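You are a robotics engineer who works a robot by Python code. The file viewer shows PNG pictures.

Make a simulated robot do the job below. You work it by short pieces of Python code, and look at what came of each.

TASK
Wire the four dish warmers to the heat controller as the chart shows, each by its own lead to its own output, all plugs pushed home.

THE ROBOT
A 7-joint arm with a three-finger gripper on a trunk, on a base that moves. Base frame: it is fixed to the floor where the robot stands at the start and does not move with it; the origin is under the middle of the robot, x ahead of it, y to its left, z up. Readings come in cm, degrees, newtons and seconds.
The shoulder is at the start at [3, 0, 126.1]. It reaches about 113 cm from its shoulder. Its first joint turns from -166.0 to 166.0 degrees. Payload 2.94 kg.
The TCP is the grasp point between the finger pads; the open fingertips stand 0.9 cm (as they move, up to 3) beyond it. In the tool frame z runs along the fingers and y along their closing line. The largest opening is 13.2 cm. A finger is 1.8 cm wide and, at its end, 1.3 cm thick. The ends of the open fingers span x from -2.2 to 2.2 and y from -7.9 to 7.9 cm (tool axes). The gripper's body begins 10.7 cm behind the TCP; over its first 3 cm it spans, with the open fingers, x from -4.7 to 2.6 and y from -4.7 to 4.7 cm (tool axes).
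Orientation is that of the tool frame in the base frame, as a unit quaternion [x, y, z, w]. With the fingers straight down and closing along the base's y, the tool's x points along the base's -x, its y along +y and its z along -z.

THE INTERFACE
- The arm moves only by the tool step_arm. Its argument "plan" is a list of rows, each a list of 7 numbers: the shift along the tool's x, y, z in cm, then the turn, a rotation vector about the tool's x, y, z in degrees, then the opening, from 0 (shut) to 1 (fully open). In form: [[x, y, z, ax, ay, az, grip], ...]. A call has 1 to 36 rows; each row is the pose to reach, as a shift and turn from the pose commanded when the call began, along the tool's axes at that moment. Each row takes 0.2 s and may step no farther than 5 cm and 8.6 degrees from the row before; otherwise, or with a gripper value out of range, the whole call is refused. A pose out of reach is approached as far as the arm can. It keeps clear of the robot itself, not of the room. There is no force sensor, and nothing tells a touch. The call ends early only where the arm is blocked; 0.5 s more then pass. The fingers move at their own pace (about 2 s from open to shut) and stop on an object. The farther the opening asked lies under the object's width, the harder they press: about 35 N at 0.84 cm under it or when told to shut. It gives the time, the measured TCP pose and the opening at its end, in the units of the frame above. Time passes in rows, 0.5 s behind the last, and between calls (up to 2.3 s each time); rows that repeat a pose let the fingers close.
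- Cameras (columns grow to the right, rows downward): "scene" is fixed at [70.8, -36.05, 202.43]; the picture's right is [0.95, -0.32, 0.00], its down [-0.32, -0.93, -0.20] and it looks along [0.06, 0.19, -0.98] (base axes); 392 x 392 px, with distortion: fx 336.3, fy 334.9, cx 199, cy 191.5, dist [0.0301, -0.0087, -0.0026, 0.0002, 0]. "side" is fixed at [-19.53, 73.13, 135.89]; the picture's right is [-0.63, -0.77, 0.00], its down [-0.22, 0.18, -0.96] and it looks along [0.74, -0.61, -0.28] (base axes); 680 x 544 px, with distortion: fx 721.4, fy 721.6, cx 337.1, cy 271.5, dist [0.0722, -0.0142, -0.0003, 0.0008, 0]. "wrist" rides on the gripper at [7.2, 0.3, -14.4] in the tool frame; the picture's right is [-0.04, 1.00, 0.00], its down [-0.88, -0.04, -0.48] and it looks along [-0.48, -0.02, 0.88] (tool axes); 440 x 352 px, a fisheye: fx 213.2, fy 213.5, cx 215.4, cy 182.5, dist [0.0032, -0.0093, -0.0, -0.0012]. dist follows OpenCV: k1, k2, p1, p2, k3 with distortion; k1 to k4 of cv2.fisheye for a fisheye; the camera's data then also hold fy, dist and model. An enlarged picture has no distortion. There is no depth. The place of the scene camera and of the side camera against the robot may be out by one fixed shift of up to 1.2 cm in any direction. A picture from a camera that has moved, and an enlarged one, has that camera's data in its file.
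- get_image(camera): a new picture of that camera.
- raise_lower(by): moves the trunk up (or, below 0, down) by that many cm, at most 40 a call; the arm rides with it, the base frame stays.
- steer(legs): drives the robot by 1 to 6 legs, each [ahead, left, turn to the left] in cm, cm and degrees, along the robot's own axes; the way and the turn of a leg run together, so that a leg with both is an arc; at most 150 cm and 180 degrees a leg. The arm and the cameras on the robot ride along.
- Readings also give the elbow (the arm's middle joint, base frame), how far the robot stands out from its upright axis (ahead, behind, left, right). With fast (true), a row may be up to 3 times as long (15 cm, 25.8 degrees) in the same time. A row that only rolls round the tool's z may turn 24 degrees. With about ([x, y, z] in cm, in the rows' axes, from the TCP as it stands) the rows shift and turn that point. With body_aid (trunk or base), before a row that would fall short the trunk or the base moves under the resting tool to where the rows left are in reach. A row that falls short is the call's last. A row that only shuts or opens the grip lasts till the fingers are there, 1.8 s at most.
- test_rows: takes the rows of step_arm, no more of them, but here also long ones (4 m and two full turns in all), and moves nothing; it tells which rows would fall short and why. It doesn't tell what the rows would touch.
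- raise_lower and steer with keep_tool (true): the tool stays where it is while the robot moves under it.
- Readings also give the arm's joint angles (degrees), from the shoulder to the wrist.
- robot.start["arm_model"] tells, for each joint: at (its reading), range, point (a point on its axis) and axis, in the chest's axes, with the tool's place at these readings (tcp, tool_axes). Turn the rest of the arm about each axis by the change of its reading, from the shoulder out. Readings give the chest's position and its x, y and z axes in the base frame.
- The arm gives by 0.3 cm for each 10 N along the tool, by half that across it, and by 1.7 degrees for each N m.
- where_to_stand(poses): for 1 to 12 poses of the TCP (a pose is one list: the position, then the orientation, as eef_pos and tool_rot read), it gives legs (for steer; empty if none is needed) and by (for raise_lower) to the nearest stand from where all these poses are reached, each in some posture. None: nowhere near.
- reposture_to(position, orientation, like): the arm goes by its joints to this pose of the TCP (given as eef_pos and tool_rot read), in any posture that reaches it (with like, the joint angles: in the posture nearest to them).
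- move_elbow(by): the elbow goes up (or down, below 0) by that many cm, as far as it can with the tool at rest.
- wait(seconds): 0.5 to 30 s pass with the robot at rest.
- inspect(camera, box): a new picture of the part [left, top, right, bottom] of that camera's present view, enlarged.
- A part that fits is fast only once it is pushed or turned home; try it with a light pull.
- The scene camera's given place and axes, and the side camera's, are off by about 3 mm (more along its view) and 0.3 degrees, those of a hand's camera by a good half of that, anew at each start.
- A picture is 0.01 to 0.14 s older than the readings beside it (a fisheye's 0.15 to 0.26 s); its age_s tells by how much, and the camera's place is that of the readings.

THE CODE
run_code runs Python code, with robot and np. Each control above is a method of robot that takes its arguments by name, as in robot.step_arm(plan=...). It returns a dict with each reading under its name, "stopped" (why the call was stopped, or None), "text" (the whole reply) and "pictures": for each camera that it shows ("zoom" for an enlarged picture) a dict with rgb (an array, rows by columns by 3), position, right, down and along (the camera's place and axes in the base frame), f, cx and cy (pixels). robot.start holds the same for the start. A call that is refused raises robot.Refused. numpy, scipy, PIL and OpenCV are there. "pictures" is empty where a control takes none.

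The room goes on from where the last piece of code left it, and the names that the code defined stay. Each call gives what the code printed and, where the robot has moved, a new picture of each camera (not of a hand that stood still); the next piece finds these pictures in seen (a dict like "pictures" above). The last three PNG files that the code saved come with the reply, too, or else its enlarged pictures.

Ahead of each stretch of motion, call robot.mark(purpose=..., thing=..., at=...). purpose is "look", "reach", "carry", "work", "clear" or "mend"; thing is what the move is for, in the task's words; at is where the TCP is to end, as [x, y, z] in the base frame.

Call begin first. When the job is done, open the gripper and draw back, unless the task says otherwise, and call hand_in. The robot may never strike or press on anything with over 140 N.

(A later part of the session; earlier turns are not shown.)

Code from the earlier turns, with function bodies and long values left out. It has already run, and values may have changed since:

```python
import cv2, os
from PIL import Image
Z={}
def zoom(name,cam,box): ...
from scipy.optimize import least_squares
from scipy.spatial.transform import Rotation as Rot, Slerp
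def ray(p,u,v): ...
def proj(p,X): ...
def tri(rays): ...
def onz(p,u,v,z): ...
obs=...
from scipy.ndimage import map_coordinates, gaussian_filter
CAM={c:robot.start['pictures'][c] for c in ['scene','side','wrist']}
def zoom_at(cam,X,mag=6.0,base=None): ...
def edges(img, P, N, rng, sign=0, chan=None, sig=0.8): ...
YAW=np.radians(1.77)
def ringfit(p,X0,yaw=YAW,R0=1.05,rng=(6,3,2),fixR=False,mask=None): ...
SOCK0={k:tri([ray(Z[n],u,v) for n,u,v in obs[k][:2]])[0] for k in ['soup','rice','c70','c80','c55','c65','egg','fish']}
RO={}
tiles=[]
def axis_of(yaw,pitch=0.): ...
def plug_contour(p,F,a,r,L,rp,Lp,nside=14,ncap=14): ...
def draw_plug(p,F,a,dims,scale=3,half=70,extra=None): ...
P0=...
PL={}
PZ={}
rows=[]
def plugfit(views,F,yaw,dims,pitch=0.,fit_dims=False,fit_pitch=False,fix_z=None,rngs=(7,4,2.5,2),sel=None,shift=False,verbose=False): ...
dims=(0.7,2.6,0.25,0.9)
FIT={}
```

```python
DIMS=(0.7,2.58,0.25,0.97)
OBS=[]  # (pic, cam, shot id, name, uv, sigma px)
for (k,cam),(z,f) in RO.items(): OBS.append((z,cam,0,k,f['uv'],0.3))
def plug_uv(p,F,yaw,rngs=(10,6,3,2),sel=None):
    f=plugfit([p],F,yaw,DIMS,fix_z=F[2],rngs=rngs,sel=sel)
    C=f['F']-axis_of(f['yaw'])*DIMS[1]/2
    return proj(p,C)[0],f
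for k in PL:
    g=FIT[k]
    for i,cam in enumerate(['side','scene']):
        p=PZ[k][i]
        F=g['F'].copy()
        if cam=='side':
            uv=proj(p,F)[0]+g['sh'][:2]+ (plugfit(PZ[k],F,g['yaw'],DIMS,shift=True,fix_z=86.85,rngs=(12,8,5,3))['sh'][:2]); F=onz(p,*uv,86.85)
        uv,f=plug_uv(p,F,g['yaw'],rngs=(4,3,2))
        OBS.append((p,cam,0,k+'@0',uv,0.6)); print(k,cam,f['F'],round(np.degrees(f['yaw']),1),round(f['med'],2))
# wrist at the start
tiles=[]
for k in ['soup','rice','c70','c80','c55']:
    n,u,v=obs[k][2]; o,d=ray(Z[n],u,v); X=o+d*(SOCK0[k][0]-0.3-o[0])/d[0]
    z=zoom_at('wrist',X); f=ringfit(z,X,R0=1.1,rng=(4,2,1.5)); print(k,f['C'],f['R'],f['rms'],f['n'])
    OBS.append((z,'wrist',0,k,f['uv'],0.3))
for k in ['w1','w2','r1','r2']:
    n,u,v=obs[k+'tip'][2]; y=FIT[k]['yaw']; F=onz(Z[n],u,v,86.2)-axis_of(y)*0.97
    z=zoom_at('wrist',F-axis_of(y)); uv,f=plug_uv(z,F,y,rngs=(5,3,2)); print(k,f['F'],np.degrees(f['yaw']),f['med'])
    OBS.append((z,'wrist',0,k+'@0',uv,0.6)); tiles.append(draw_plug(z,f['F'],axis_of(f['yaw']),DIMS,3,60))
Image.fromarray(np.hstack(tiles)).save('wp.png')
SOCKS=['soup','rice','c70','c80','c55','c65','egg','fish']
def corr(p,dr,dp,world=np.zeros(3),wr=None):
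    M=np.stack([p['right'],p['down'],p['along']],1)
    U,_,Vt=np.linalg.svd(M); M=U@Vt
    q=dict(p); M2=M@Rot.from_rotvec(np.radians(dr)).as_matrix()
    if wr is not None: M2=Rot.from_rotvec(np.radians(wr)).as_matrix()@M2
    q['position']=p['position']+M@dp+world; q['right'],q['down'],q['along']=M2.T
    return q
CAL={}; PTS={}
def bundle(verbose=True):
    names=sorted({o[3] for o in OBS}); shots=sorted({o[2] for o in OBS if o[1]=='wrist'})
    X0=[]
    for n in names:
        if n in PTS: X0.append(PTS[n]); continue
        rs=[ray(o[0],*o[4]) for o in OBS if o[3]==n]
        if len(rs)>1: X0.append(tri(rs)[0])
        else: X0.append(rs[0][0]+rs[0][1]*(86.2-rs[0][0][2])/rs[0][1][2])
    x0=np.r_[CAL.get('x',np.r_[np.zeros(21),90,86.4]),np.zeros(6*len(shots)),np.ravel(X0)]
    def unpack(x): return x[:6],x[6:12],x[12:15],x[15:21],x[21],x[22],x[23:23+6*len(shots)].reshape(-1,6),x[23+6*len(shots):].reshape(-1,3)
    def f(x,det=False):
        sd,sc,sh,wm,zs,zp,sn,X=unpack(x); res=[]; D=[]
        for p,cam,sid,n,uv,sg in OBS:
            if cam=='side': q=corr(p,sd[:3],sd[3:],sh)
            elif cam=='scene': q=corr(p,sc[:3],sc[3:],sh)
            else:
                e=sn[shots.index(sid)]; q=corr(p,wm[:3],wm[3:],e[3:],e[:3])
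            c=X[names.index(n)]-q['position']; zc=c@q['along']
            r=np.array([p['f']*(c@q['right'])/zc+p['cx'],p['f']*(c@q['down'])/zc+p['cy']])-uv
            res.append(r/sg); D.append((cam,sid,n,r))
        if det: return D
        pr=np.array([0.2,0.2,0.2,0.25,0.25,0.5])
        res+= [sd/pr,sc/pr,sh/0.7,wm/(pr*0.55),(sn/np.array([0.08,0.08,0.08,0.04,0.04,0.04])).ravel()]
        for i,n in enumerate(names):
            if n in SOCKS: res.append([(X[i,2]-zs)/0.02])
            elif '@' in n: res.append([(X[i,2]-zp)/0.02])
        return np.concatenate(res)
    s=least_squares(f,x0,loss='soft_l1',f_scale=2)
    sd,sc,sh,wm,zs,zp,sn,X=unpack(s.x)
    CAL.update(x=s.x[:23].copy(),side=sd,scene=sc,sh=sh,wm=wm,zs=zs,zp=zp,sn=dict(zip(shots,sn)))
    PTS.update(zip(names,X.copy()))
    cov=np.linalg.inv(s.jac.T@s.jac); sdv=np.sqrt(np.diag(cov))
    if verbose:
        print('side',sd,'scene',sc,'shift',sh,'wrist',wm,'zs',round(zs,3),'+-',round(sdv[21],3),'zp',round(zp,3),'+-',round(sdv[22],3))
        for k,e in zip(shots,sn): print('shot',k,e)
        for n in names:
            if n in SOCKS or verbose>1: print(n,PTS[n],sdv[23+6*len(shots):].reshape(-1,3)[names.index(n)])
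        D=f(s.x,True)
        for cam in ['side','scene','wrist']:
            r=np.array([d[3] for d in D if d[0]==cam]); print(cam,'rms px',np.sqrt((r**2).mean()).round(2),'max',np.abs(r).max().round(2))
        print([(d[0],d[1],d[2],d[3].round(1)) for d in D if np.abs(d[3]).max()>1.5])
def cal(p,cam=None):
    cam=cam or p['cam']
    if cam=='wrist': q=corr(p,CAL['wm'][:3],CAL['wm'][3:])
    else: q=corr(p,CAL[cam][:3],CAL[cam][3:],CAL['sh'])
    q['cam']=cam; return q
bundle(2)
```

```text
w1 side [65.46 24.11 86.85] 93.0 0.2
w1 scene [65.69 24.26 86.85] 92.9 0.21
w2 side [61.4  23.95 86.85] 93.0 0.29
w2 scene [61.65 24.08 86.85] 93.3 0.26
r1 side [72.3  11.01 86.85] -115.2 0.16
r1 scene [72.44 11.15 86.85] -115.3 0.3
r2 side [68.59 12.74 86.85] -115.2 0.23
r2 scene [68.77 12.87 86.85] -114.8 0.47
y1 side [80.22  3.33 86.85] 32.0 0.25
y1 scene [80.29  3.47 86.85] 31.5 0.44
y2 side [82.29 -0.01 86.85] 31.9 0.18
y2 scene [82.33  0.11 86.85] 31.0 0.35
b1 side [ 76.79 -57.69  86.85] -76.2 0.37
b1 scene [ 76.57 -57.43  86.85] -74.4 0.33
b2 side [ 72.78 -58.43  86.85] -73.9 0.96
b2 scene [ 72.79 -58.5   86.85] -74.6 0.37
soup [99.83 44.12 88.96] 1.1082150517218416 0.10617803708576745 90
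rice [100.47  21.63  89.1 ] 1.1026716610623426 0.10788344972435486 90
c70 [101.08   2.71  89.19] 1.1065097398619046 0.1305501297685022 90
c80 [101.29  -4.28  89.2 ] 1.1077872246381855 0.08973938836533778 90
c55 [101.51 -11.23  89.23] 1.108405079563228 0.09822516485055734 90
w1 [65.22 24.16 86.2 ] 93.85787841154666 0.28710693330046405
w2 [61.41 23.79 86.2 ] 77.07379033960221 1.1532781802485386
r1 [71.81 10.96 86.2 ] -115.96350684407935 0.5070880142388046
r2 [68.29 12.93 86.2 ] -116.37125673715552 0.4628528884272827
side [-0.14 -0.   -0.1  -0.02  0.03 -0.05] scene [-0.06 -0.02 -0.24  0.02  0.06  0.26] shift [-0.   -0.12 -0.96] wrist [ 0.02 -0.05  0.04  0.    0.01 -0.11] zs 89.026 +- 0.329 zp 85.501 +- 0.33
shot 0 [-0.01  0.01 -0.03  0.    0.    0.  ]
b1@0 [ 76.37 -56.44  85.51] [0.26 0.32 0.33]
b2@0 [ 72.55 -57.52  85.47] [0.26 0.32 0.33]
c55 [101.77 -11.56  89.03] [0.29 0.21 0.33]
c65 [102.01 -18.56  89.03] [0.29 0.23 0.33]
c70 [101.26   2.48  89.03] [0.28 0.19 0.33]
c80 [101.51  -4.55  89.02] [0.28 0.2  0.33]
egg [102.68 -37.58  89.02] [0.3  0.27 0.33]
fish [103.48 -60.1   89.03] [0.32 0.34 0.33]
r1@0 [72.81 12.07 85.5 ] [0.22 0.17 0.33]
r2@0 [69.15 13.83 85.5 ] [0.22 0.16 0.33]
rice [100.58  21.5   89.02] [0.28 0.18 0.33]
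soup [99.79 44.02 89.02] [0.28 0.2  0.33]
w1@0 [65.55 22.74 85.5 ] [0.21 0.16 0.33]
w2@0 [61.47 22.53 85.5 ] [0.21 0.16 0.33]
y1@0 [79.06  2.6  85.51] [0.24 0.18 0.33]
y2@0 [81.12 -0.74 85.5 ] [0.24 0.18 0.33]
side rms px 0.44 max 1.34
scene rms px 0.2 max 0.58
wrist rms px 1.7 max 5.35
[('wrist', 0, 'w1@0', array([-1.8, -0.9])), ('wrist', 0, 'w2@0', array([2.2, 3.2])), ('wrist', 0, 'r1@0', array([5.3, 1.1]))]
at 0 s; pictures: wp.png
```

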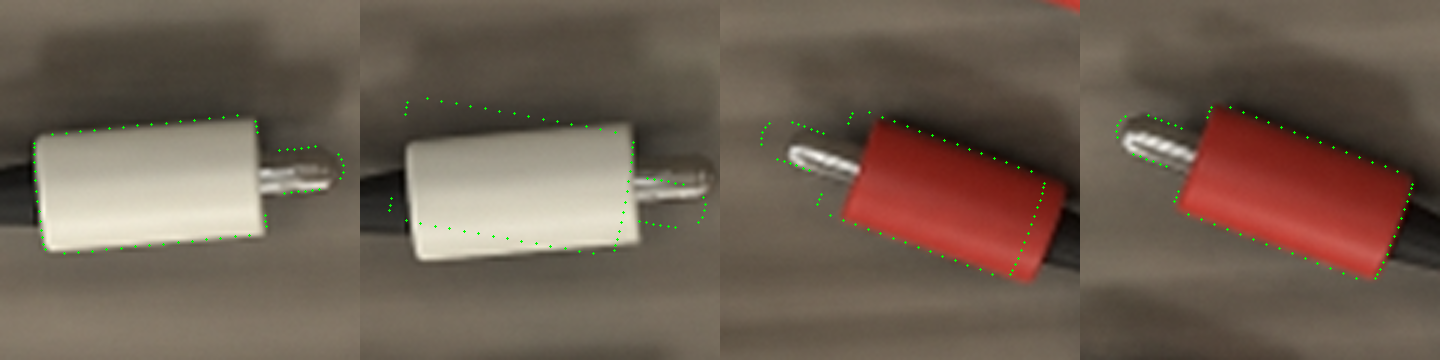

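```python
for i,o in enumerate(OBS):
    if o[1]=='wrist' and '@' in o[3]:
        k=o[3][:2]; y=FIT[k]['yaw']+np.radians(0.2); z=cal(o[0])
        F=PTS[o[3]]+axis_of(y)*DIMS[1]/2
        f=plugfit([z],F,y,DIMS,fix_z=F[2],rngs=(5,3,2)); uv=proj(z,f['F']-axis_of(f['yaw'])*DIMS[1]/2)[0]
        print(k,f['F'],np.degrees(f['yaw']),f['med'],uv-o[4])
        OBS[i]=o[:4]+(uv,0.6)
bundle(2)
R0=np.diag([-1.,1,-1])
def Rz(d): return Rot.from_euler('z',d,degrees=True).as_matrix()
def Rtool(psi,pitch=0.,roll=0.): # heading psi (deg); pitch>0 raises the front (tool -x)
    return Rz(psi)@Rot.from_euler('y',-pitch,degrees=True).as_matrix()@Rot.from_euler('x',roll,degrees=True).as_matrix()@R0
ST=dict(last=robot.start,g=1.0,shot=0)
def meas(r=None):
    r=r or ST['last']; return np.array(r['eef_pos'],float),Rot.from_quat(r['tool_rot']).as_matrix()
ST['cmd']=meas()
def rows_from(poses,base=None):
    p0,Rr=base or ST['cmd']
    return [list(map(float,np.r_[Rr.T@(p-p0),np.degrees(Rot.from_matrix(Rr.T@R).as_rotvec()),g])) for p,R,g in poses]
def run(poses,**kw):
    out=None
    for i in range(0,len(poses),36):
        ch=poses[i:i+36]
        out=robot.step_arm(plan=rows_from(ch),**kw); ST['last']=out; ST['cmd']=(ch[-1][0].copy(),ch[-1][1].copy()); ST['g']=ch[-1][2]
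        if out['stopped']: print('STOPPED',out['stopped'],out['text']); ST['cmd']=meas(); break
    p,R=meas(); e=np.degrees(Rot.from_matrix(R@ST['cmd'][1].T).as_rotvec())
    print('t',out['time'],'tcp',p,'err',p-ST['cmd'][0],'rot err',e,'width',out['gripper_width'],'q',out['joint angles'])
    return out
from scipy.interpolate import make_interp_spline, BSpline
def path(way,vmax=4.0,wmax=7.5,acc=1.3,minrows=2):
    """way: control points (pos, psi, grip[, pitch]); a clamped B-spline through the ends, eased in and out."""
    W=np.array([np.r_[w[0],w[1],w[2],(w[3] if len(w)>3 else 0.)] for w in way],float)
    k=min(2,len(W)-1); n=len(W)
    kn=np.r_[np.zeros(k),np.linspace(0,1,n-k+1),np.ones(k)]
    C=BSpline(kn,W,k)(np.linspace(0,1,600))
    ds=np.maximum(np.linalg.norm(np.diff(C[:,:3],axis=0),axis=1)/vmax,np.hypot(np.diff(C[:,3]),np.diff(C[:,5]))/wmax)+1e-9
    s=np.r_[0,np.cumsum(ds)]; S=s[-1]
    ta=vmax/acc  # rows to full speed
    if S>=ta: T=S+ta; vp=1.
    else: T=2*np.sqrt(S*ta); vp=np.sqrt(S/ta); ta=T/2
    N=max(minrows,int(np.ceil(T))); t=np.arange(1,N+1)*T/N
    u=np.where(t<ta,vp*t*t/(2*ta),np.where(t>T-ta,S-vp*(T-t)**2/(2*ta),vp*(t-ta/2)))
    Q=np.stack([np.interp(u,s,C[:,j]) for j in range(6)],1)
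    return [(q[:3],Rtool(q[3],q[5]),float(np.clip(q[4],0,1))) for q in Q]
def here():
    p,R=ST['cmd']; a=-R[:,0]
    return (p.copy(),np.degrees(np.arctan2(a[1],a[0])),ST['g'],np.degrees(np.arcsin(a[2])))
def quat(R): return list(Rot.from_matrix(R).as_quat())
print(here())
poses=[list(np.r_[PTS[k]+[-2.4,0,2.3],quat(Rtool(2))]) for k in ['c55','c65','egg','fish']]+[list(np.r_[79,0,88,quat(Rtool(32))]),list(np.r_[75,-57,88,quat(Rtool(-75))])]
print(robot.where_to_stand(poses=poses)['text'])
```

```text
w1 [65.53 24.1  85.5 ] 93.41896859901445 0.2558927070764867 [-0.3   0.06]
w2 [61.48 23.9  85.5 ] 93.37709922149246 0.25004401217861 [4.18 5.33]
r1 [72.35 11.01 85.5 ] -115.47521006893757 0.28780130539038273 [7.58 2.77]
r2 [68.65 12.75 85.5 ] -115.9217797280606 0.25671421096924224 [0.49 0.07]
side [-0.17  0.05 -0.11 -0.09  0.02 -0.07] scene [-0.06 -0.03 -0.2   0.    0.09  0.28] shift [ 0.12  0.05 -0.9 ] wrist [-0.01  0.02  0.03 -0.    0.01 -0.11] zs 89.028 +- 0.326 zp 85.52 +- 0.327
shot 0 [ 0.02 -0.01 -0.01 -0.   -0.    0.  ]
b1@0 [ 76.41 -56.3   85.53] [0.26 0.32 0.33]
b2@0 [ 72.59 -57.38  85.49] [0.25 0.32 0.33]
c55 [101.84 -11.44  89.03] [0.29 0.21 0.33]
c65 [102.08 -18.43  89.03] [0.29 0.22 0.33]
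c70 [101.34   2.6   89.03] [0.28 0.19 0.33]
c80 [101.59  -4.42  89.03] [0.28 0.2  0.33]
egg [102.74 -37.45  89.02] [0.3  0.27 0.33]
fish [103.52 -59.98  89.04] [0.31 0.34 0.33]
r1@0 [72.92 12.24 85.52] [0.22 0.16 0.33]
r2@0 [69.23 13.97 85.52] [0.21 0.16 0.33]
rice [100.68  21.63  89.02] [0.28 0.18 0.33]
soup [99.89 44.16 89.02] [0.28 0.2  0.33]
w1@0 [65.63 22.88 85.52] [0.21 0.15 0.33]
w2@0 [61.59 22.69 85.52] [0.2  0.15 0.33]
y1@0 [79.14  2.74 85.52] [0.23 0.17 0.33]
y2@0 [81.2  -0.6  85.52] [0.24 0.18 0.33]
side rms px 0.26 max 1.26
scene rms px 0.12 max 0.53
wrist rms px 0.18 max 0.41
[]
(array([ 50.2 ,  23.43, 121.88]), np.float64(-0.0), 1.0, np.float64(-0.11459152082900122))
legs: [[37.5, -30.0, 0.0]]
by: 0.0
at 0 s; pictures: scene, wrist, side
```

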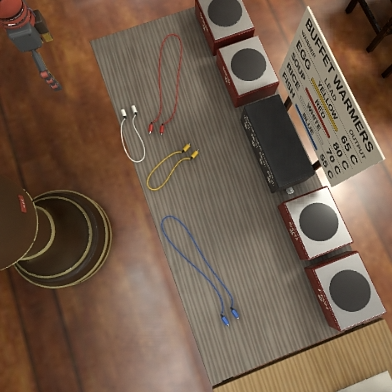

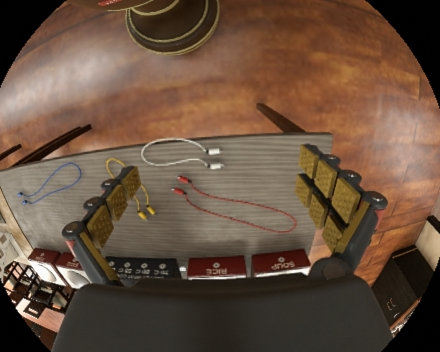

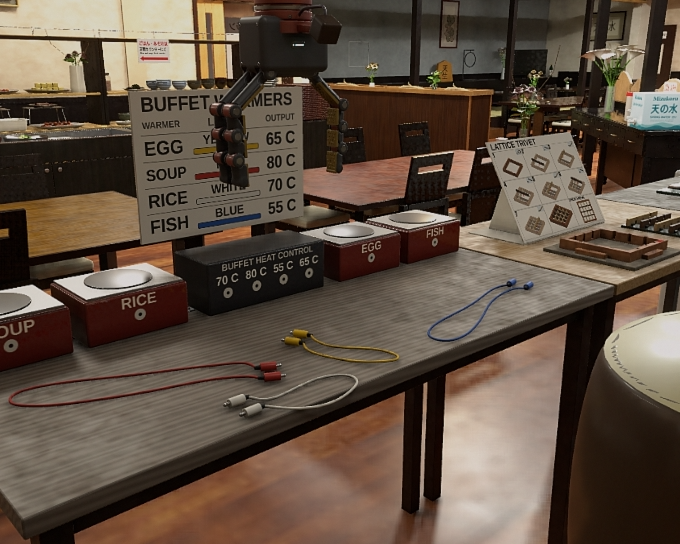

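```python
def test(poses,off=np.zeros(3)):
    r=robot.test_rows(plan=rows_from([(np.array(p,float)-off,R,0.2) for p,R in poses])); return r['text']
for stand in [(26,-30,0),(29,-32,0)]:
    off=np.array(stand,float)
    print(stand)
    for k in ['c55','egg','fish']:
        print(k,test([(PTS[k]+[-6,0,4],Rtool(2)),(PTS[k]+[-2.3,0,2.3],Rtool(2))],off))
    print('y',test([([79,0,95],Rtool(32)),([79,0,87.5],Rtool(32))],off))
    print('b',test([([75,-57,95],Rtool(-75)),([75,-57,87.5],Rtool(-75))],off))
for d in [70,74,78,82,85]:
    print(d,test([([3+d,0,91.3],Rtool(2))]))
```

```text
(26, -30, 0)
c55 every row is in reach
egg every row is in reach
fish every row is in reach
y every row is in reach
b every row is in reach
(29, -32, 0)
c55 every row is in reach
egg every row is in reach
fish every row is in reach
y every row is in reach
b every row is in reach
70 every row is in reach
74 every row is in reach
78 every row is in reach
82 every row is in reach
85 every row is in reach
at 0 s; pictures: scene, wrist, side
```

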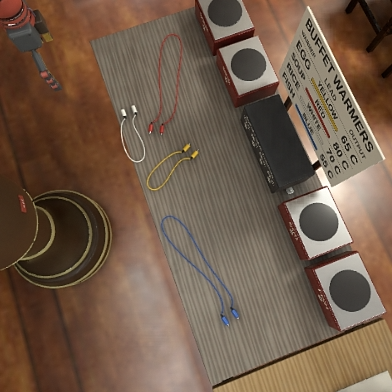

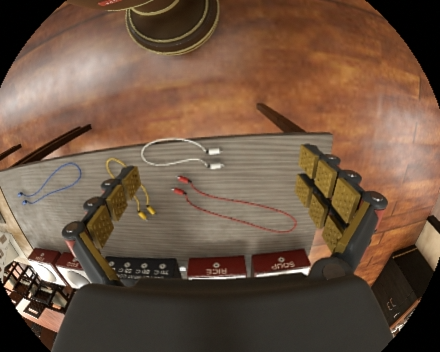

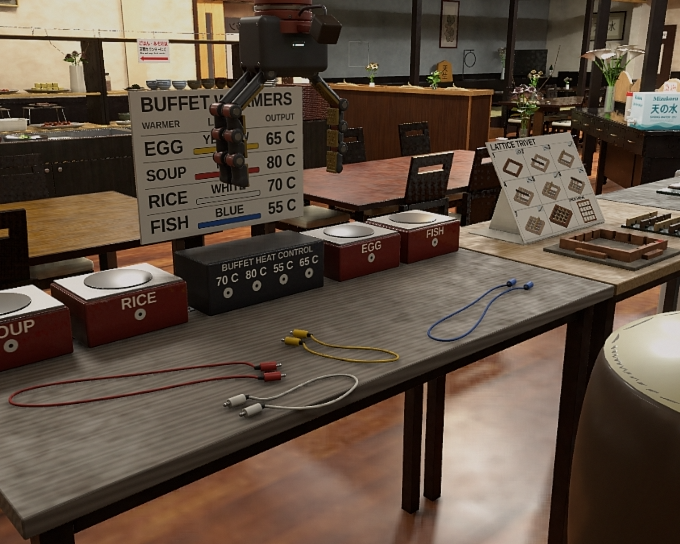

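```python
robot.mark(purpose='reach',thing='yellow lead',at=[78.0,-7.5,121.9])
r=robot.steer(legs=[[27.7,-31,0]]); ST['last']=r; ST['cmd']=meas(); print(r['text'])
```

```text
time: 3.4
eef_pos: [76.98, -7.27, 121.76]
tool_rot: [0.004, 1.0, -0.002, -0.001]
gripper_width: 13.2
joint angles: [-26.3, 5.0, 19.1, 97.6, 0.0, 58.2, 26.3]
elbow: [43.15, -23.96, 166.97]
trunk travel left (down, up): [-32.5, 21.5]
robot x, y, heading: [26.78, -30.43, -0.5]
stands out: [56.6, 30.2, 32.3, 27.0]
chest position: [26.98, -29.93, 126.08]
chest axes: [[1.0, -0.0078, -0.0037], [0.0078, 1.0, -0.0024], [0.0037, 0.0024, 1.0]]
at 3 s; pictures: scene, wrist, side
```

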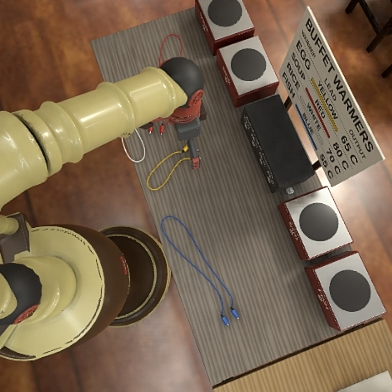

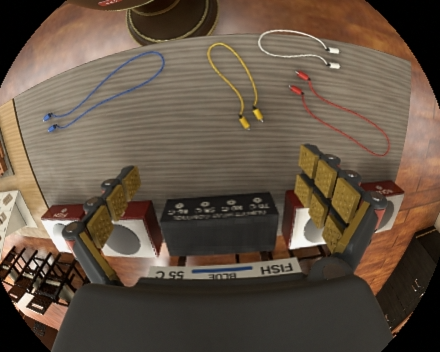

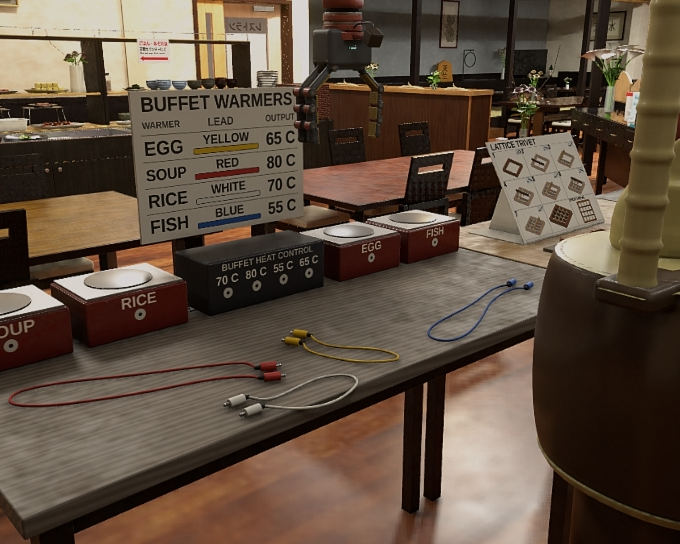

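```python
def wrist_base():
    p=robot.get_image(camera='wrist')['pictures']['wrist']; p['cam']='wrist'; return p
def add_wrist(socks=(),plugs=(),show=True,base=None):
    ST['shot']+=1; sid=ST['shot']; base=base or wrist_base(); tiles=[]
    for k in socks:
        X=PTS[k]; z=zoom_at('wrist',X,base=cal(base)); zc=cal(z)
        sc=z['f']/np.linalg.norm(X-z['position'])
        f=ringfit(zc,X,R0=1.1,rng=(0.3*sc,0.12*sc,2,1.5)); print(k,f['C'],round(f['R'],3),round(f['rms'],2),f['n'])
        if f['rms']<0.5 and abs(f['R']-1.1)<0.04: OBS.append((z,'wrist',sid,k,f['uv'],0.3))
        else: print(' rejected')
    for k in plugs:
        y=YAWP[k]; F=PTS[k]+axis_of(y)*DIMS[1]/2; z=zoom_at('wrist',PTS[k],base=cal(base),mag=min(6,np.linalg.norm(F-base['position'])/3.8)); zc=cal(z)
        f=plugfit([zc],F,y,DIMS,fix_z=F[2],rngs=(7,5,3,2)); C=f['F']-axis_of(f['yaw'])*DIMS[1]/2
        print(k,C,C-PTS[k],round(np.degrees(f['yaw']),1),round(f['med'],2))
        if f['med']<0.7: OBS.append((z,'wrist',sid,k,proj(zc,C)[0],0.6*max(1,z['f']/np.linalg.norm(F-z['position'])/30)))
        else: print(' rejected')
        h=int(2.8*z['f']/np.linalg.norm(F-z['position']))
        tiles.append(cv2.resize(draw_plug(zc,f['F'],axis_of(f['yaw']),DIMS,2,h),(300,300)))
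    if tiles and show: Image.fromarray(np.hstack(tiles)).save('wp.png')
YAWP={k+'@0':FIT[k]['yaw'] for k in FIT}
add_wrist(['c70','c80','c55','c65'],['y1@0','y2@0','r1@0','r2@0','w1@0','w2@0'])
bundle(2)
```

```text
c70 [101.34   2.65  89.12] 1.109 0.18 90
c80 [101.59  -4.37  89.1 ] 1.113 0.14 90
c55 [101.84 -11.37  89.1 ] 1.115 0.17 90
c65 [102.07 -18.4   89.08] 1.111 0.12 90
numpy/_core/fromnumeric.py:3860: RuntimeWarning: Mean of empty slice.
  return _methods._mean(a, axis=axis, dtype=dtype,
numpy/_core/_methods.py:144: RuntimeWarning: invalid value encountered in scalar divide
  ret = ret.dtype.type(ret / rcount)
y1@0 [53.7  21.75 85.52] [-25.45  19.     0.  ] 3327.0 nan
 rejected
y2@0 [81.21 -0.53 85.52] [0.01 0.06 0.  ] 31.7 0.24
r1@0 [72.93 12.35 85.52] [0.01 0.1  0.  ] -114.9 0.11
r2@0 [69.21 14.07 85.52] [-0.02  0.1   0.  ] -115.7 0.3
w1@0 [65.61 23.03 85.52] [-0.02  0.15  0.  ] 92.5 0.13
w2@0 [61.55 22.83 85.52] [-0.04  0.14  0.  ] 92.6 0.21
side [-0.16  0.04 -0.1  -0.07  0.01 -0.03] scene [-0.07 -0.04 -0.2   0.    0.07  0.28] shift [ 0.17  0.06 -0.84] wrist [-0.06  0.    0.02 -0.    0.01 -0.11] zs 89.142 +- 0.273 zp 85.63 +- 0.271
shot 0 [ 0.03 -0.03 -0.01 -0.    0.    0.01]
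shot 1 [-0.03 -0.    0.01 -0.   -0.   -0.01]
b1@0 [ 76.44 -56.27  85.64] [0.22 0.21 0.27]
b2@0 [ 72.63 -57.35  85.6 ] [0.21 0.21 0.27]
c55 [101.86 -11.42  89.15] [0.22 0.17 0.27]
c65 [102.09 -18.42  89.15] [0.22 0.17 0.27]
c70 [101.37   2.61  89.14] [0.22 0.16 0.27]
c80 [101.61  -4.41  89.14] [0.22 0.16 0.27]
egg [102.76 -37.43  89.14] [0.23 0.19 0.27]
fish [103.54 -59.94  89.15] [0.24 0.22 0.27]
r1@0 [72.95 12.25 85.63] [0.19 0.15 0.27]
r2@0 [69.26 13.97 85.63] [0.19 0.15 0.27]
rice [100.7   21.62  89.14] [0.22 0.16 0.27]
soup [99.91 44.14 89.13] [0.22 0.17 0.27]
w1@0 [65.66 22.88 85.63] [0.19 0.15 0.27]
w2@0 [61.63 22.69 85.63] [0.19 0.15 0.27]
y1@0 [79.17  2.75 85.63] [0.2  0.15 0.27]
y2@0 [81.23 -0.59 85.63] [0.2  0.15 0.27]
side rms px 0.27 max 1.3
scene rms px 0.13 max 0.5
wrist rms px 0.16 max 0.49
[]
at 3 s; pictures: wp.png
```

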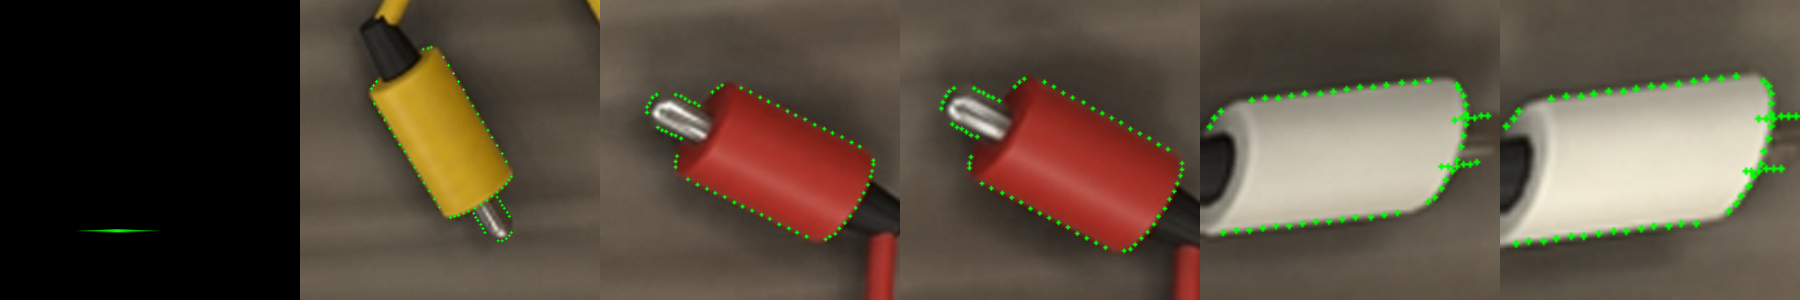

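```python
def plug_contour(p,F,a,r,L,rp,Lp,nside=14,ncap=14):
    v=p['position']-(F-a*L/2); v/=np.linalg.norm(v)
    s=np.cross(a,v); s/=np.linalg.norm(s); t=np.cross(s,a)
    D=np.linalg.norm(np.cross(p['position']-F,a))
    pts=[];out=[];pid=[]
    for rr,l0,l1,n,idd in [(r,-L+0.2,-0.2,nside,0),(rp,0.25,Lp-0.3,6,3)]:
        c=min(rr/D,0.9); cs=np.sqrt(1-c*c)
        for sg in (1,-1):
            for l in np.linspace(l0,l1,n):
                pts.append(F+a*l+rr*(sg*s*cs+t*c)); out.append(sg*s); pid.append(idd)
    for l,sg,idd in [(0,1,1),(-L,-1,2)]:
        facing=(p['position']-(F+a*l))@a*sg>0
        phs=np.r_[np.linspace(-1.2,-0.75,ncap//2),np.linspace(0.75,1.2,ncap//2)] if facing else np.linspace(-1.15,1.15,ncap)
        for ph in phs:
            pts.append(F+a*l+r*0.97*(np.sin(ph)*s+(-1 if facing else 1)*np.cos(ph)*t)); out.append(sg*a); pid.append(idd)
    for ph in np.linspace(-0.6,0.6,5):
        w=np.cross(v,s); w*=np.sign(w@a)
        d=np.cos(ph)*w+np.sin(ph)*s
        pts.append(F+a*(Lp-rp)+rp*d); out.append(d); pid.append(4)
    return np.array(pts),np.array(out),np.array(pid)
GOPEN=2.7/13.2
a=axis_of(np.radians(31.7)); T=PTS['y2@0']-1.06*a; T[2]=94.0
robot.mark(purpose='reach',thing='yellow lead',at=list(T))
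h=here()
ps=path([h,(T+[0,0,10],31.7,GOPEN),(T,31.7,GOPEN)],vmax=3.2)
print(len(ps)); r=run(ps+[ps[-1]]*2)
```

```text
12
t 8.0 tcp [80.33 -1.04 94.18] err [0.01 0.11 0.18] rot err [ 0.06 -0.22 -0.12] width 2.67 q [-30.2, 28.3, 30.4, 88.4, 0.1, 32.4, -1.9]
at 8 s; pictures: scene, wrist, side
```

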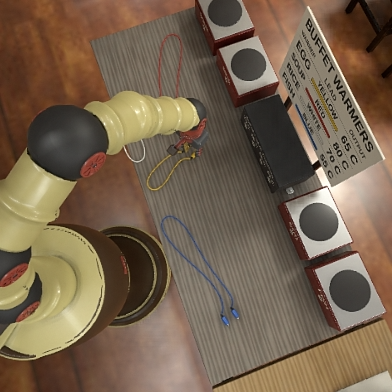

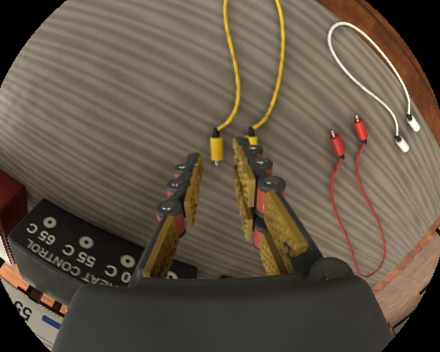

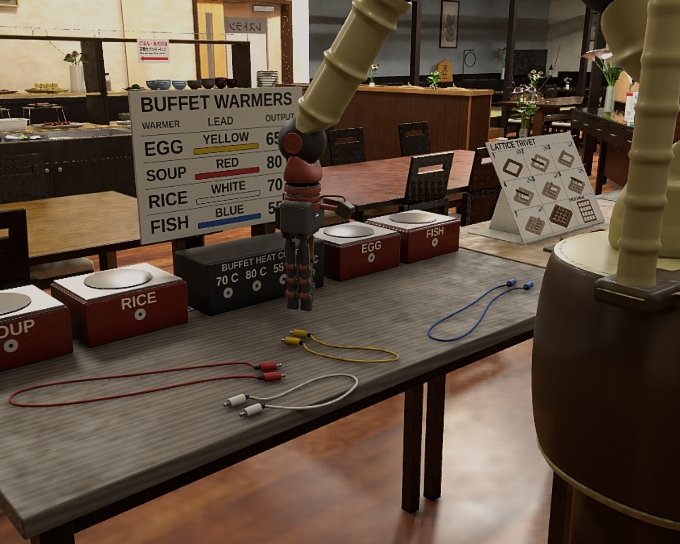

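```python
wb=wrist_base()
add_wrist(['c65','c55'],['y2@0','r1@0','r2@0','w1@0','w2@0'],base=wb,show=False)
bundle(1)
p,R=meas()
zs=zoom_at('side',p+[0,0,-4],base=cal(CAM['side'],'side'))
zc=zoom_at('scene',p+[0,0,-3],base=cal(CAM['scene'],'scene'))
zw=zoom_at('wrist',p+[0,0,-3],base=cal(wb),mag=4)
def up(im,s): return cv2.resize(im,None,fx=s,fy=s,interpolation=cv2.INTER_CUBIC)
def mark_pts(z,X,s=2,col=(0,255,0),im=None):
    im=up(z['rgb'],s) if im is None else im
    for q in proj(z,np.array(X)): cv2.circle(im,(int(round((q[0]+.5)*s-.5)),int(round((q[1]+.5)*s-.5))),2,col,-1)
    return im
G=[p+R@np.array([x,y,zz]) for x,y in [(2.2,1.35),(0.4,1.35),(-0.4,1.35),(-2.2,1.35),(0.9,-1.35),(-0.9,-1.35)] for zz in (0,3)]
for n,z in [('a',zs),('b',zc),('c',zw)]:
    Image.fromarray(mark_pts(cal(z),G)).save(n+'.png')
print(wb['position'],R.T@(wb['position']-p))
```

```text
c65 [102.1  -18.59  89.3 ] 1.119 0.12 90
c55 [101.86 -11.55  89.3 ] 1.119 0.12 90
y2@0 [81.16 -0.64 85.63] [-0.06 -0.05  0.  ] 31.6 0.41
r1@0 [72.8  12.31 85.63] [-0.16  0.06  0.  ] -114.9 0.19
r2@0 [69.07 14.04 85.63] [-0.19  0.07  0.  ] -114.7 0.32
w1@0 [65.44 23.07 85.63] [-0.23  0.19  0.  ] 93.2 0.19
w2@0 [61.37 22.87 85.63] [-0.26  0.18  0.  ] 92.5 0.15
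side [-0.13  0.07 -0.07 -0.06 -0.05  0.39] scene [-0.07 -0.07 -0.18 -0.08  0.04  0.54] shift [ 0.34 -0.04 -0.94] wrist [-0.05  0.    0.05 -0.14  0.1   0.07] zs 89.272 +- 0.238 zp 85.757 +- 0.234
shot 0 [-0.01 -0.08 -0.04  0.01 -0.02  0.02]
shot 1 [-0.    0.03  0.02 -0.03  0.    0.04]
shot 2 [ 0.01  0.02 -0.    0.01  0.02 -0.07]
c55 [101.81 -11.5   89.28] [0.13 0.13 0.24]
c65 [102.04 -18.48  89.28] [0.13 0.13 0.24]
c70 [101.32   2.46  89.27] [0.12 0.11 0.24]
c80 [101.56  -4.53  89.27] [0.13 0.12 0.24]
egg [102.69 -37.41  89.27] [0.14 0.15 0.24]
fish [103.46 -59.83  89.28] [0.16 0.18 0.24]
rice [100.66  21.4   89.27] [0.12 0.11 0.24]
soup [99.89 43.82 89.26] [0.13 0.11 0.24]
side rms px 0.27 max 1.36
scene rms px 0.14 max 0.48
wrist rms px 0.18 max 0.67
[]
[ 74.13  -4.74 108.7 ] [  7.16   0.08 -14.55]
at 8 s; pictures: a.png, b.png, c.png
```

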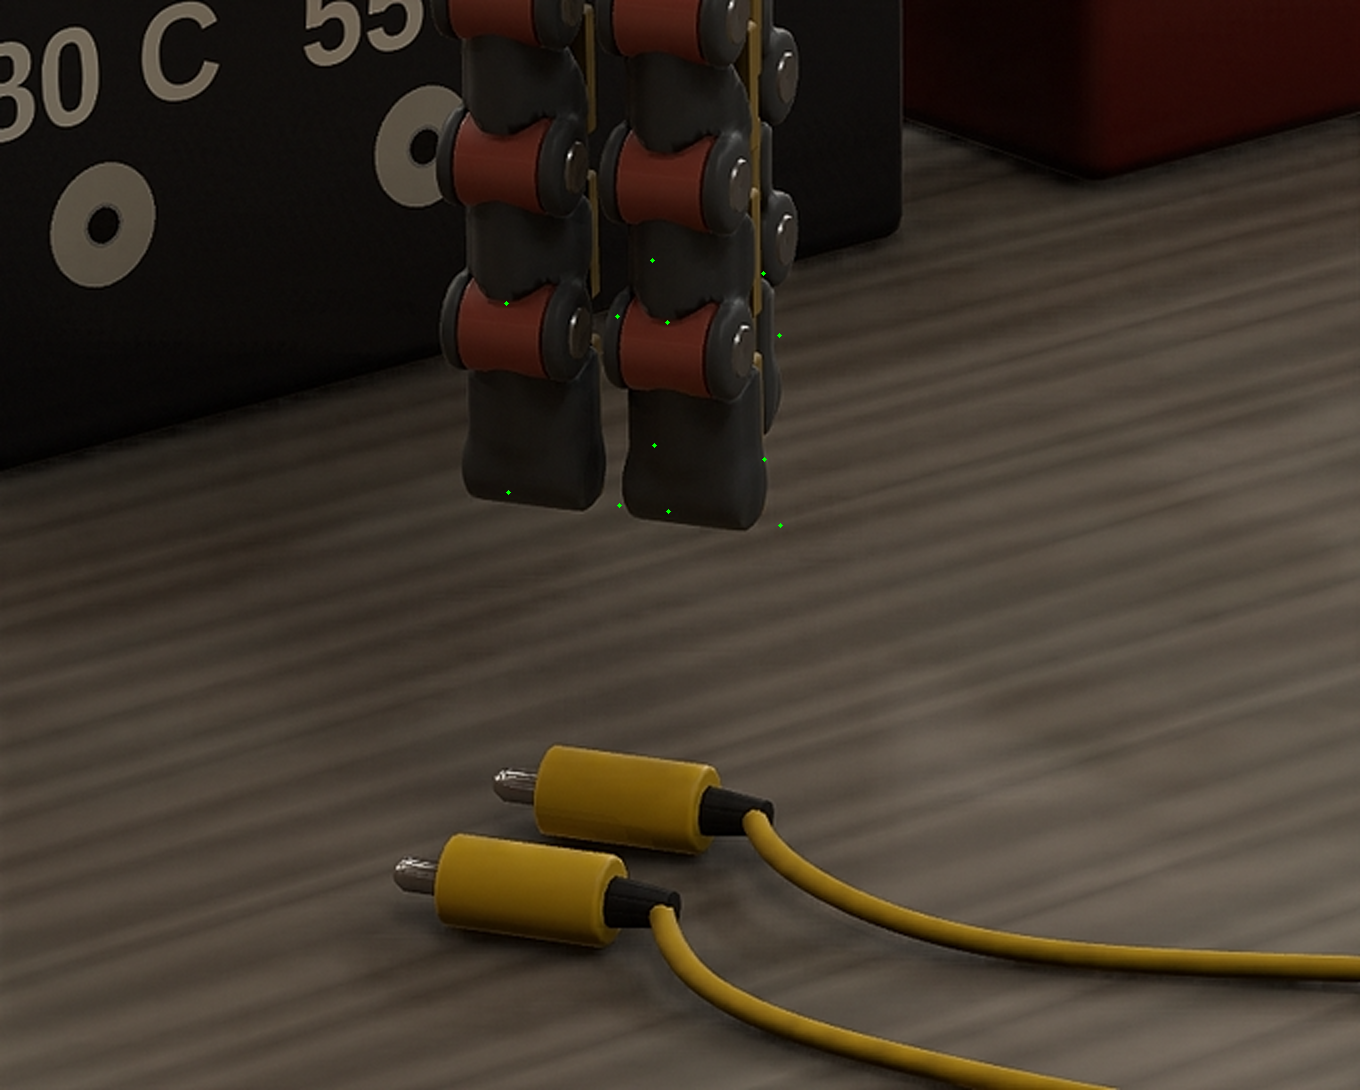

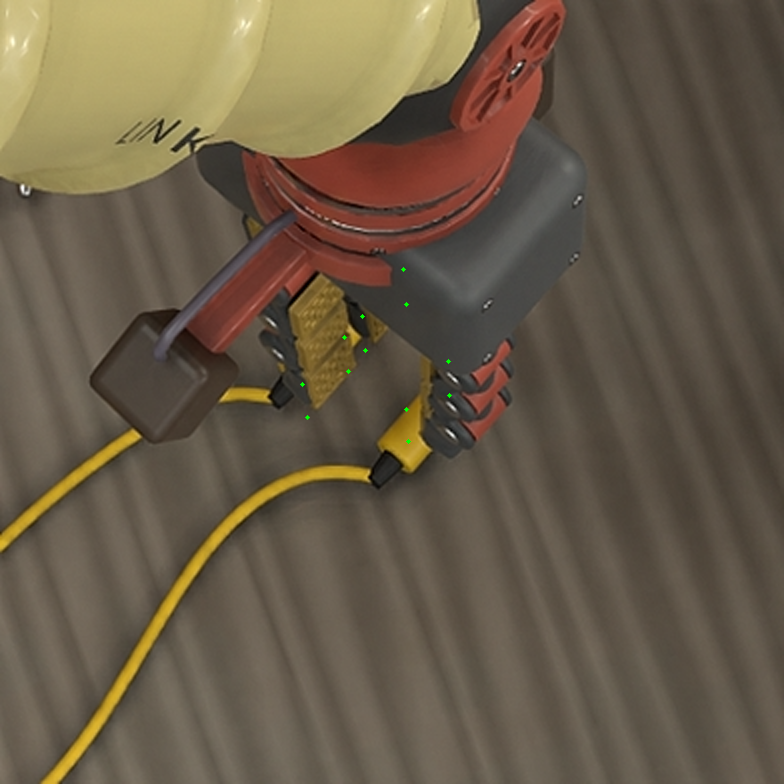

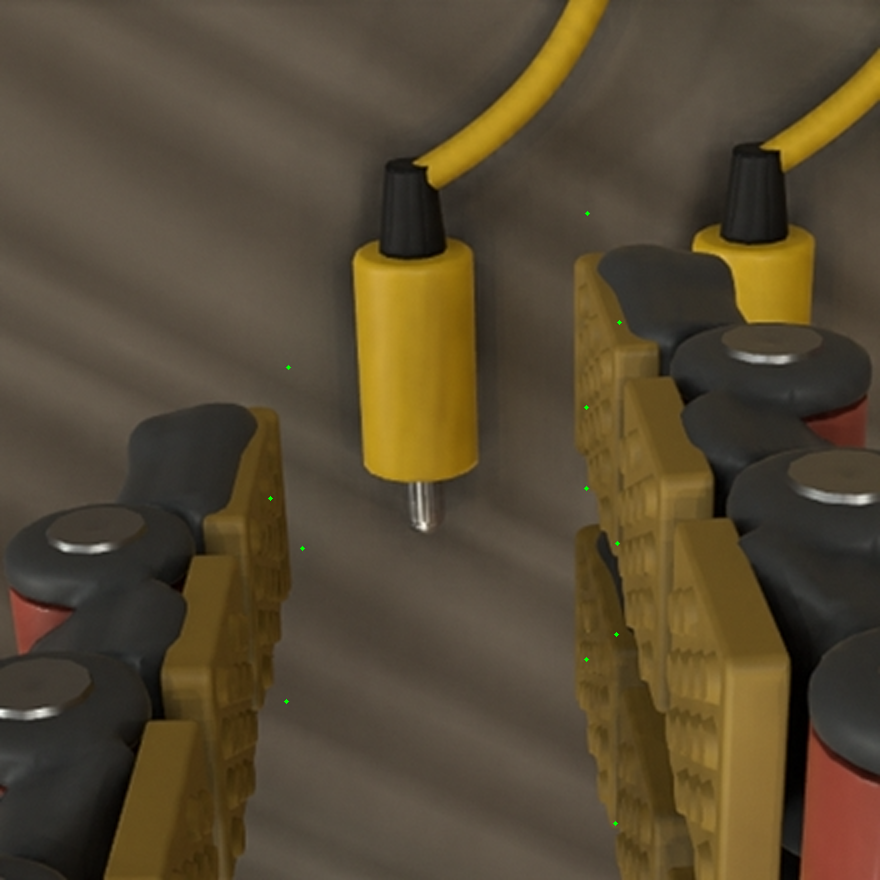

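```python
def camM(p):
    M=np.stack([p['right'],p['down'],p['along']],1); U,_,Vt=np.linalg.svd(M); return U@Vt
def rel(r,w):
    p,R=meas(r); return R.T@(w['position']-p), np.degrees(Rot.from_matrix(R.T@camM(w)).as_rotvec())
print(rel(robot.start,CAM['wrist'])); print(rel(ST['last'],wb))
w1=[o[0] for o in OBS if o[1]=='wrist' and o[2]==1][0]
print(rel(dict(eef_pos=[76.98,-7.27,121.76],tool_rot=[0.004,1.0,-0.002,-0.001]),w1))
print(ST['last']['tool_rot'], wb['right'].tolist(), wb['position'].tolist())
h2=lambda u,v:((u+.5)/2-.5,(v+.5)/2-.5)
p,R=meas()
for nm,ob in {'rear distal cap':[(zw,772,343),(zs,742,348)],'rear mid cap':[(zw,853,478),(zs,740,181)],
              'thumb distal cap':[(zw,96,528),(zs,783,235),(zc,450,437)],'thumb mid cap':[(zw,35,688),(zs,785,70),(zc,452,407)]}.items():
    X,e=tri([ray(cal(z),*h2(u,v)) for z,u,v in ob]); print(nm,R.T@(X-p),np.array(e))
za=zoom_at('wrist',p+R@np.array([0.9,1.5,2.5]),base=cal(wb)); zb=zoom_at('wrist',p+R@np.array([-1.2,1.5,2.5]),base=cal(wb)); zd=zoom_at('wrist',p+R@np.array([0,-1.5,2.5]),base=cal(wb))
def bright(im,g=0.6): return (255*(im/255.)**g).astype(np.uint8)
Image.fromarray(bright(up(za['rgb'],2))).save('a.png');Image.fromarray(bright(up(zb['rgb'],2))).save('b.png');Image.fromarray(bright(up(zd['rgb'],2))).save('c.png')
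```

```text
(array([  7.09,   0.33, -14.33]), array([-21.9, -23. ,  90.3]))
(array([  7.16,   0.08, -14.55]), array([-21.97, -22.86,  90.32]))
(array([  6.97,   0.21, -14.52]), array([-21.97, -22.72,  90.44]))
[-0.272, 0.962, 0.0, 0.002] [-0.4876, 0.8731, -0.0004] [74.13, -4.74, 108.7]
rear distal cap [ 2.04  2.47 -0.14] [0. 0.]
rear mid cap [ 2.05  2.55 -2.75] [0.01 0.01]
thumb distal cap [ 0.74 -2.77 -0.11] [0.06 0.05 0.07]
thumb mid cap [ 0.72 -2.83 -2.74] [0.07 0.04 0.06]
at 8 s; pictures: a.png, b.png, c.png
```

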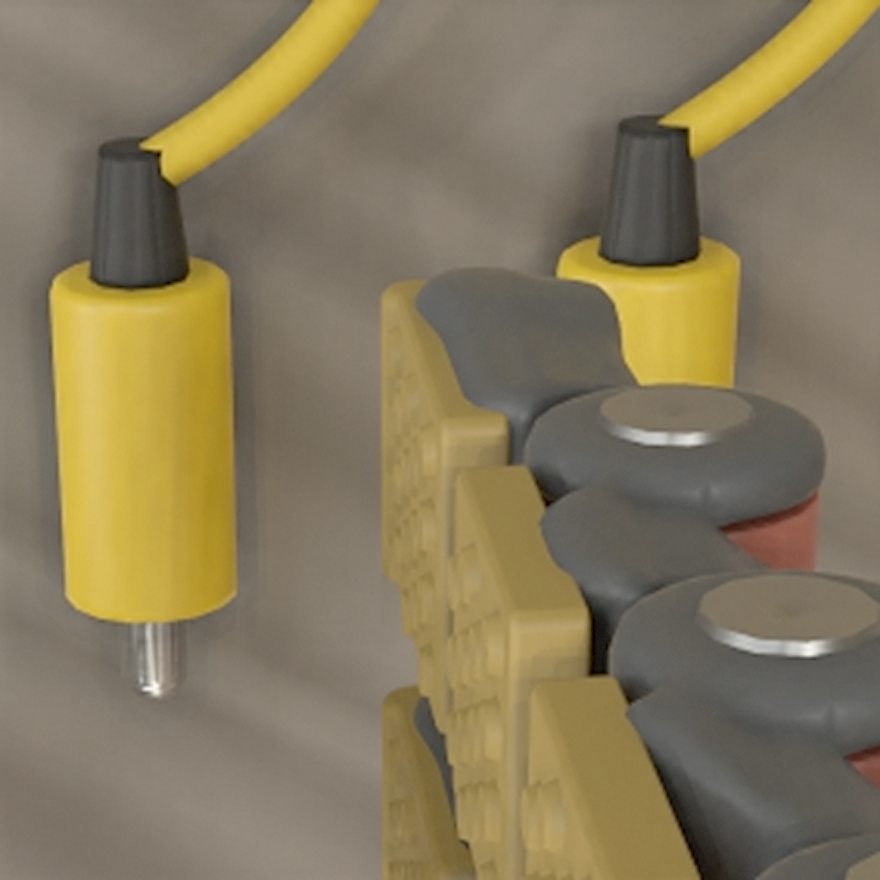

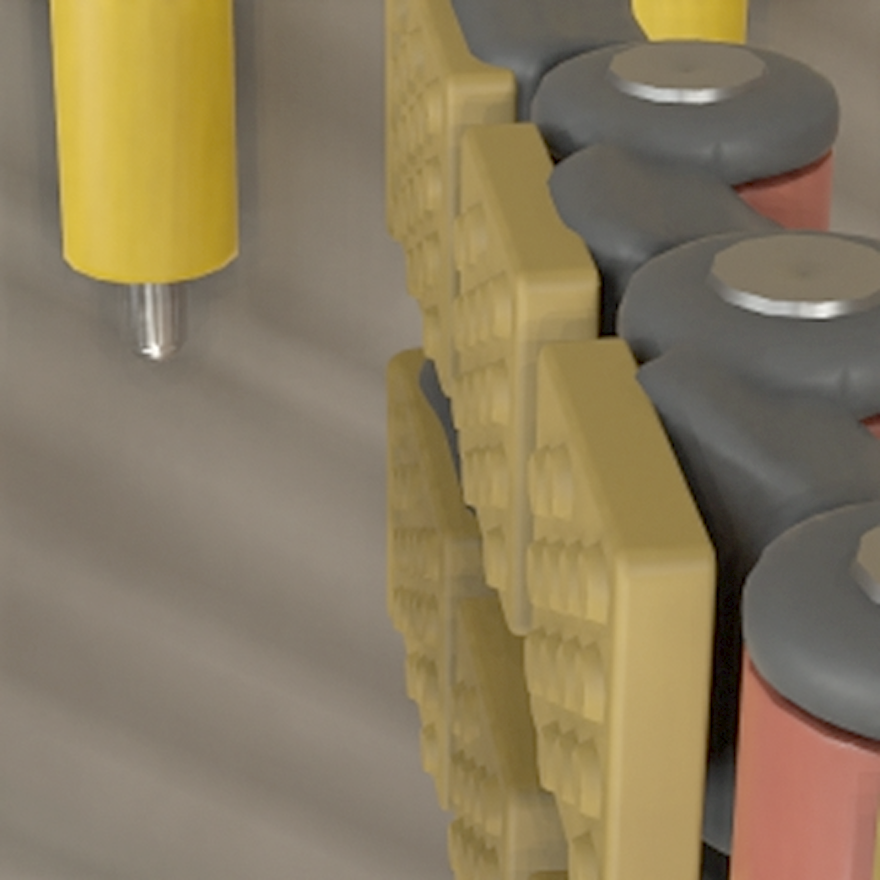

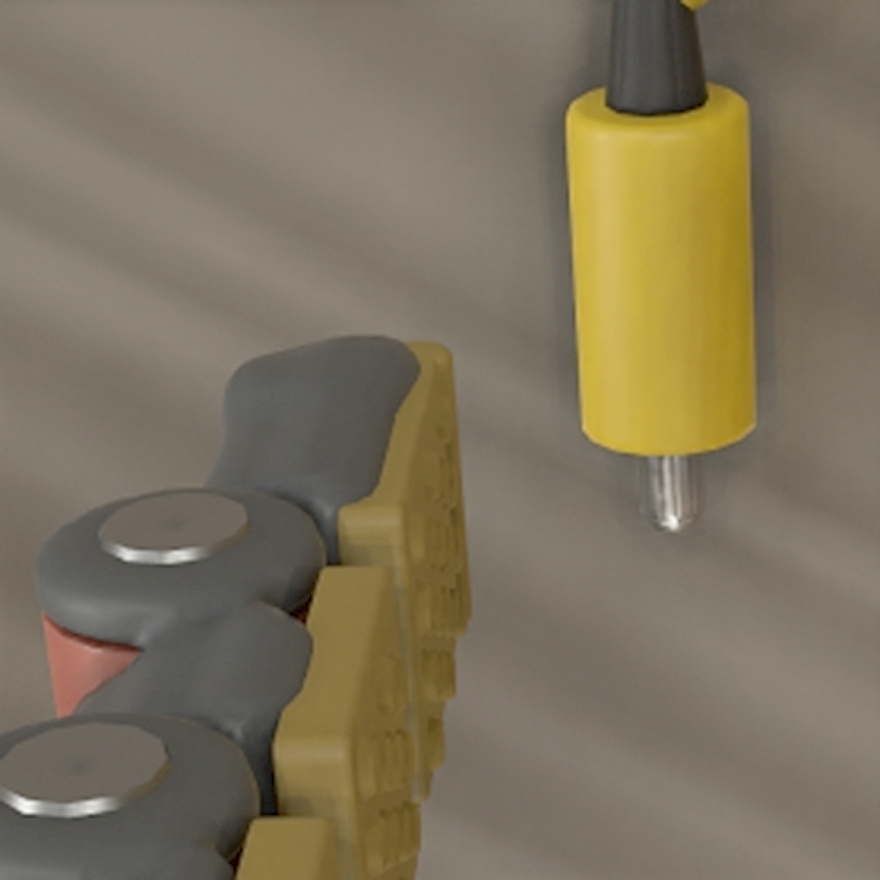

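```python
p,R=meas()
def on_tool_plane(z,u,v,ax,val):
    o,d=ray(cal(z),*h2(u,v)); o=R.T@(o-p); d=R.T@d; return o+d*(val-o[ax])/d[ax]
g=zs['rgb'].astype(float).sum(2)
for u in [250,270,330,360]:
    col=gaussian_filter(g[235:280,u],0.8); v=235+np.argmax(np.gradient(col)); print(u,v,on_tool_plane(zs,2*u+.5,2*v+.5,1,2.2))
print('rear pad',on_tool_plane(za,385,285,0,1.9),on_tool_plane(za,385,578,0,0.1),'front pad',on_tool_plane(zb,389,352,0,-0.7),on_tool_plane(zb,389,615,0,-2.5))
print('thumb',on_tool_plane(zd,452,347,0,0.6),on_tool_plane(zd,471,628,0,-1.2))
for zt in (2.5,2.7):
    print(zt,[on_tool_plane(z,u,v,2,zt)[:2] for z,u,v in [(za,383,283),(za,385,580),(zb,387,350),(zb,389,617),(zd,453,345),(zd,471,630)]])
print('scene pad corner',on_tool_plane(zc,317,408,2,2.6))
print(R.T@(PTS['y2@0']-p), CAL['zp'])
```

```text
250 250 [-1.97  2.2   2.83]
270 253 [-1.32  2.2   2.85]
330 260 [0.61 2.2  2.83]
360 264 [1.57 2.2  2.84]
rear pad [1.9  1.25 2.72] [0.1  1.24 2.66] front pad [-0.7   1.25  2.79] [-2.5   1.24  2.73]
thumb [ 0.6  -1.45  2.7 ] [-1.2  -1.46  2.61]
2.5 [array([1.98, 1.22]), array([0.15, 1.23]), array([-0.56,  1.21]), array([-2.39,  1.22]), array([ 0.69, -1.43]), array([-1.16, -1.45])]
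2.7 [array([1.92, 1.23]), array([0.07, 1.24]), array([-0.65,  1.23]), array([-2.5 ,  1.24]), array([ 0.61, -1.44]), array([-1.26, -1.46])]
scene pad corner [1.9  1.21 2.6 ]
[-0.94 -0.21  8.42] 85.75673215642469
at 8 s; pictures: none, as the robot has not moved
```

```python
p,R=meas()
Hp=p+R@np.array([-0.3,-0.11,0])
wc=cal(wb)
RC=Rot.from_rotvec(np.radians([-21.95,-22.86,90.35])).as_matrix()  # raw camera axes in tool
def hand(w):
    """hand pose from a raw wrist picture's camera pose"""
    Rh=camM(w)@RC.T
    return cal(w,'wrist')['position']-Rh@CH, Rh
Rh=camM(wb)@RC.T; CH=Rh.T@(wc['position']-Hp); print('CH',CH, 'hand',hand(wb)[0], 'cmd',ST['cmd'][0])
print('rot hand vs cmd',np.degrees(Rot.from_matrix(Rh@ST['cmd'][1].T).as_rotvec()))
TIP=2.82; XF=-2.45
def plug_in_wrist(C,yaw,base):
    z=zoom_at('wrist',C,base=cal(base),mag=min(6,np.linalg.norm(C-base['position'])/4.2)); zc=cal(z)
    f=plugfit([zc],C+axis_of(yaw)*DIMS[1]/2,yaw,DIMS,fix_z=C[2],rngs=(7,5,3,2))
    return f,zc
f,zc_=plug_in_wrist(PTS['y2@0'],np.radians(31.7),wb); print(f['F'],np.degrees(f['yaw']),f['med'])
def grasp_target(F,yaw):
    T=F+XF*axis_of(yaw); T[2]=CAL['zp']-0.7+0.1+TIP; return T
Tg=grasp_target(f['F'],f['yaw'])
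Hp,Rh=hand(wb)
d=Tg-Hp; print('move',d,Rh.T@d)
h=here(); psi=h[1]+np.degrees(f['yaw'])-np.degrees(np.arctan2(-Rh[1,0],-Rh[0,0]))
T=h[0]+d
robot.mark(purpose='reach',thing='yellow lead',at=list(T))
GH=0.8/13.2
ps=path([h,(T+[0,0,3],psi,GOPEN),(T,psi,GOPEN)],vmax=2.0,acc=0.6)
ps+= [ps[-1]]+[(ps[-1][0],ps[-1][1],GH)]*2
print(len(ps)); r=run(ps)
```

```text
CH [  7.35   0.05 -14.53] hand [80.64 -0.98 94.18] cmd [80.32 -1.15 94.  ]
rot hand vs cmd [ 0.07 -0.23 -0.09]
[82.4  -0.05 85.76] 31.33093470496831 0.4391182549289702
move [-0.34 -0.35 -6.2 ] [ 0.49 -0.11  6.2 ]
10
t 11.5 tcp [79.89 -1.51 88.16] err [-0.1  -0.02  0.36] rot err [ 0.27  0.31 -0.1 ] width 1.41 q [-30.0, 33.7, 32.5, 85.9, 1.0, 27.6, -2.6]
at 12 s; pictures: scene, wrist, side, 111_zoom.png
```

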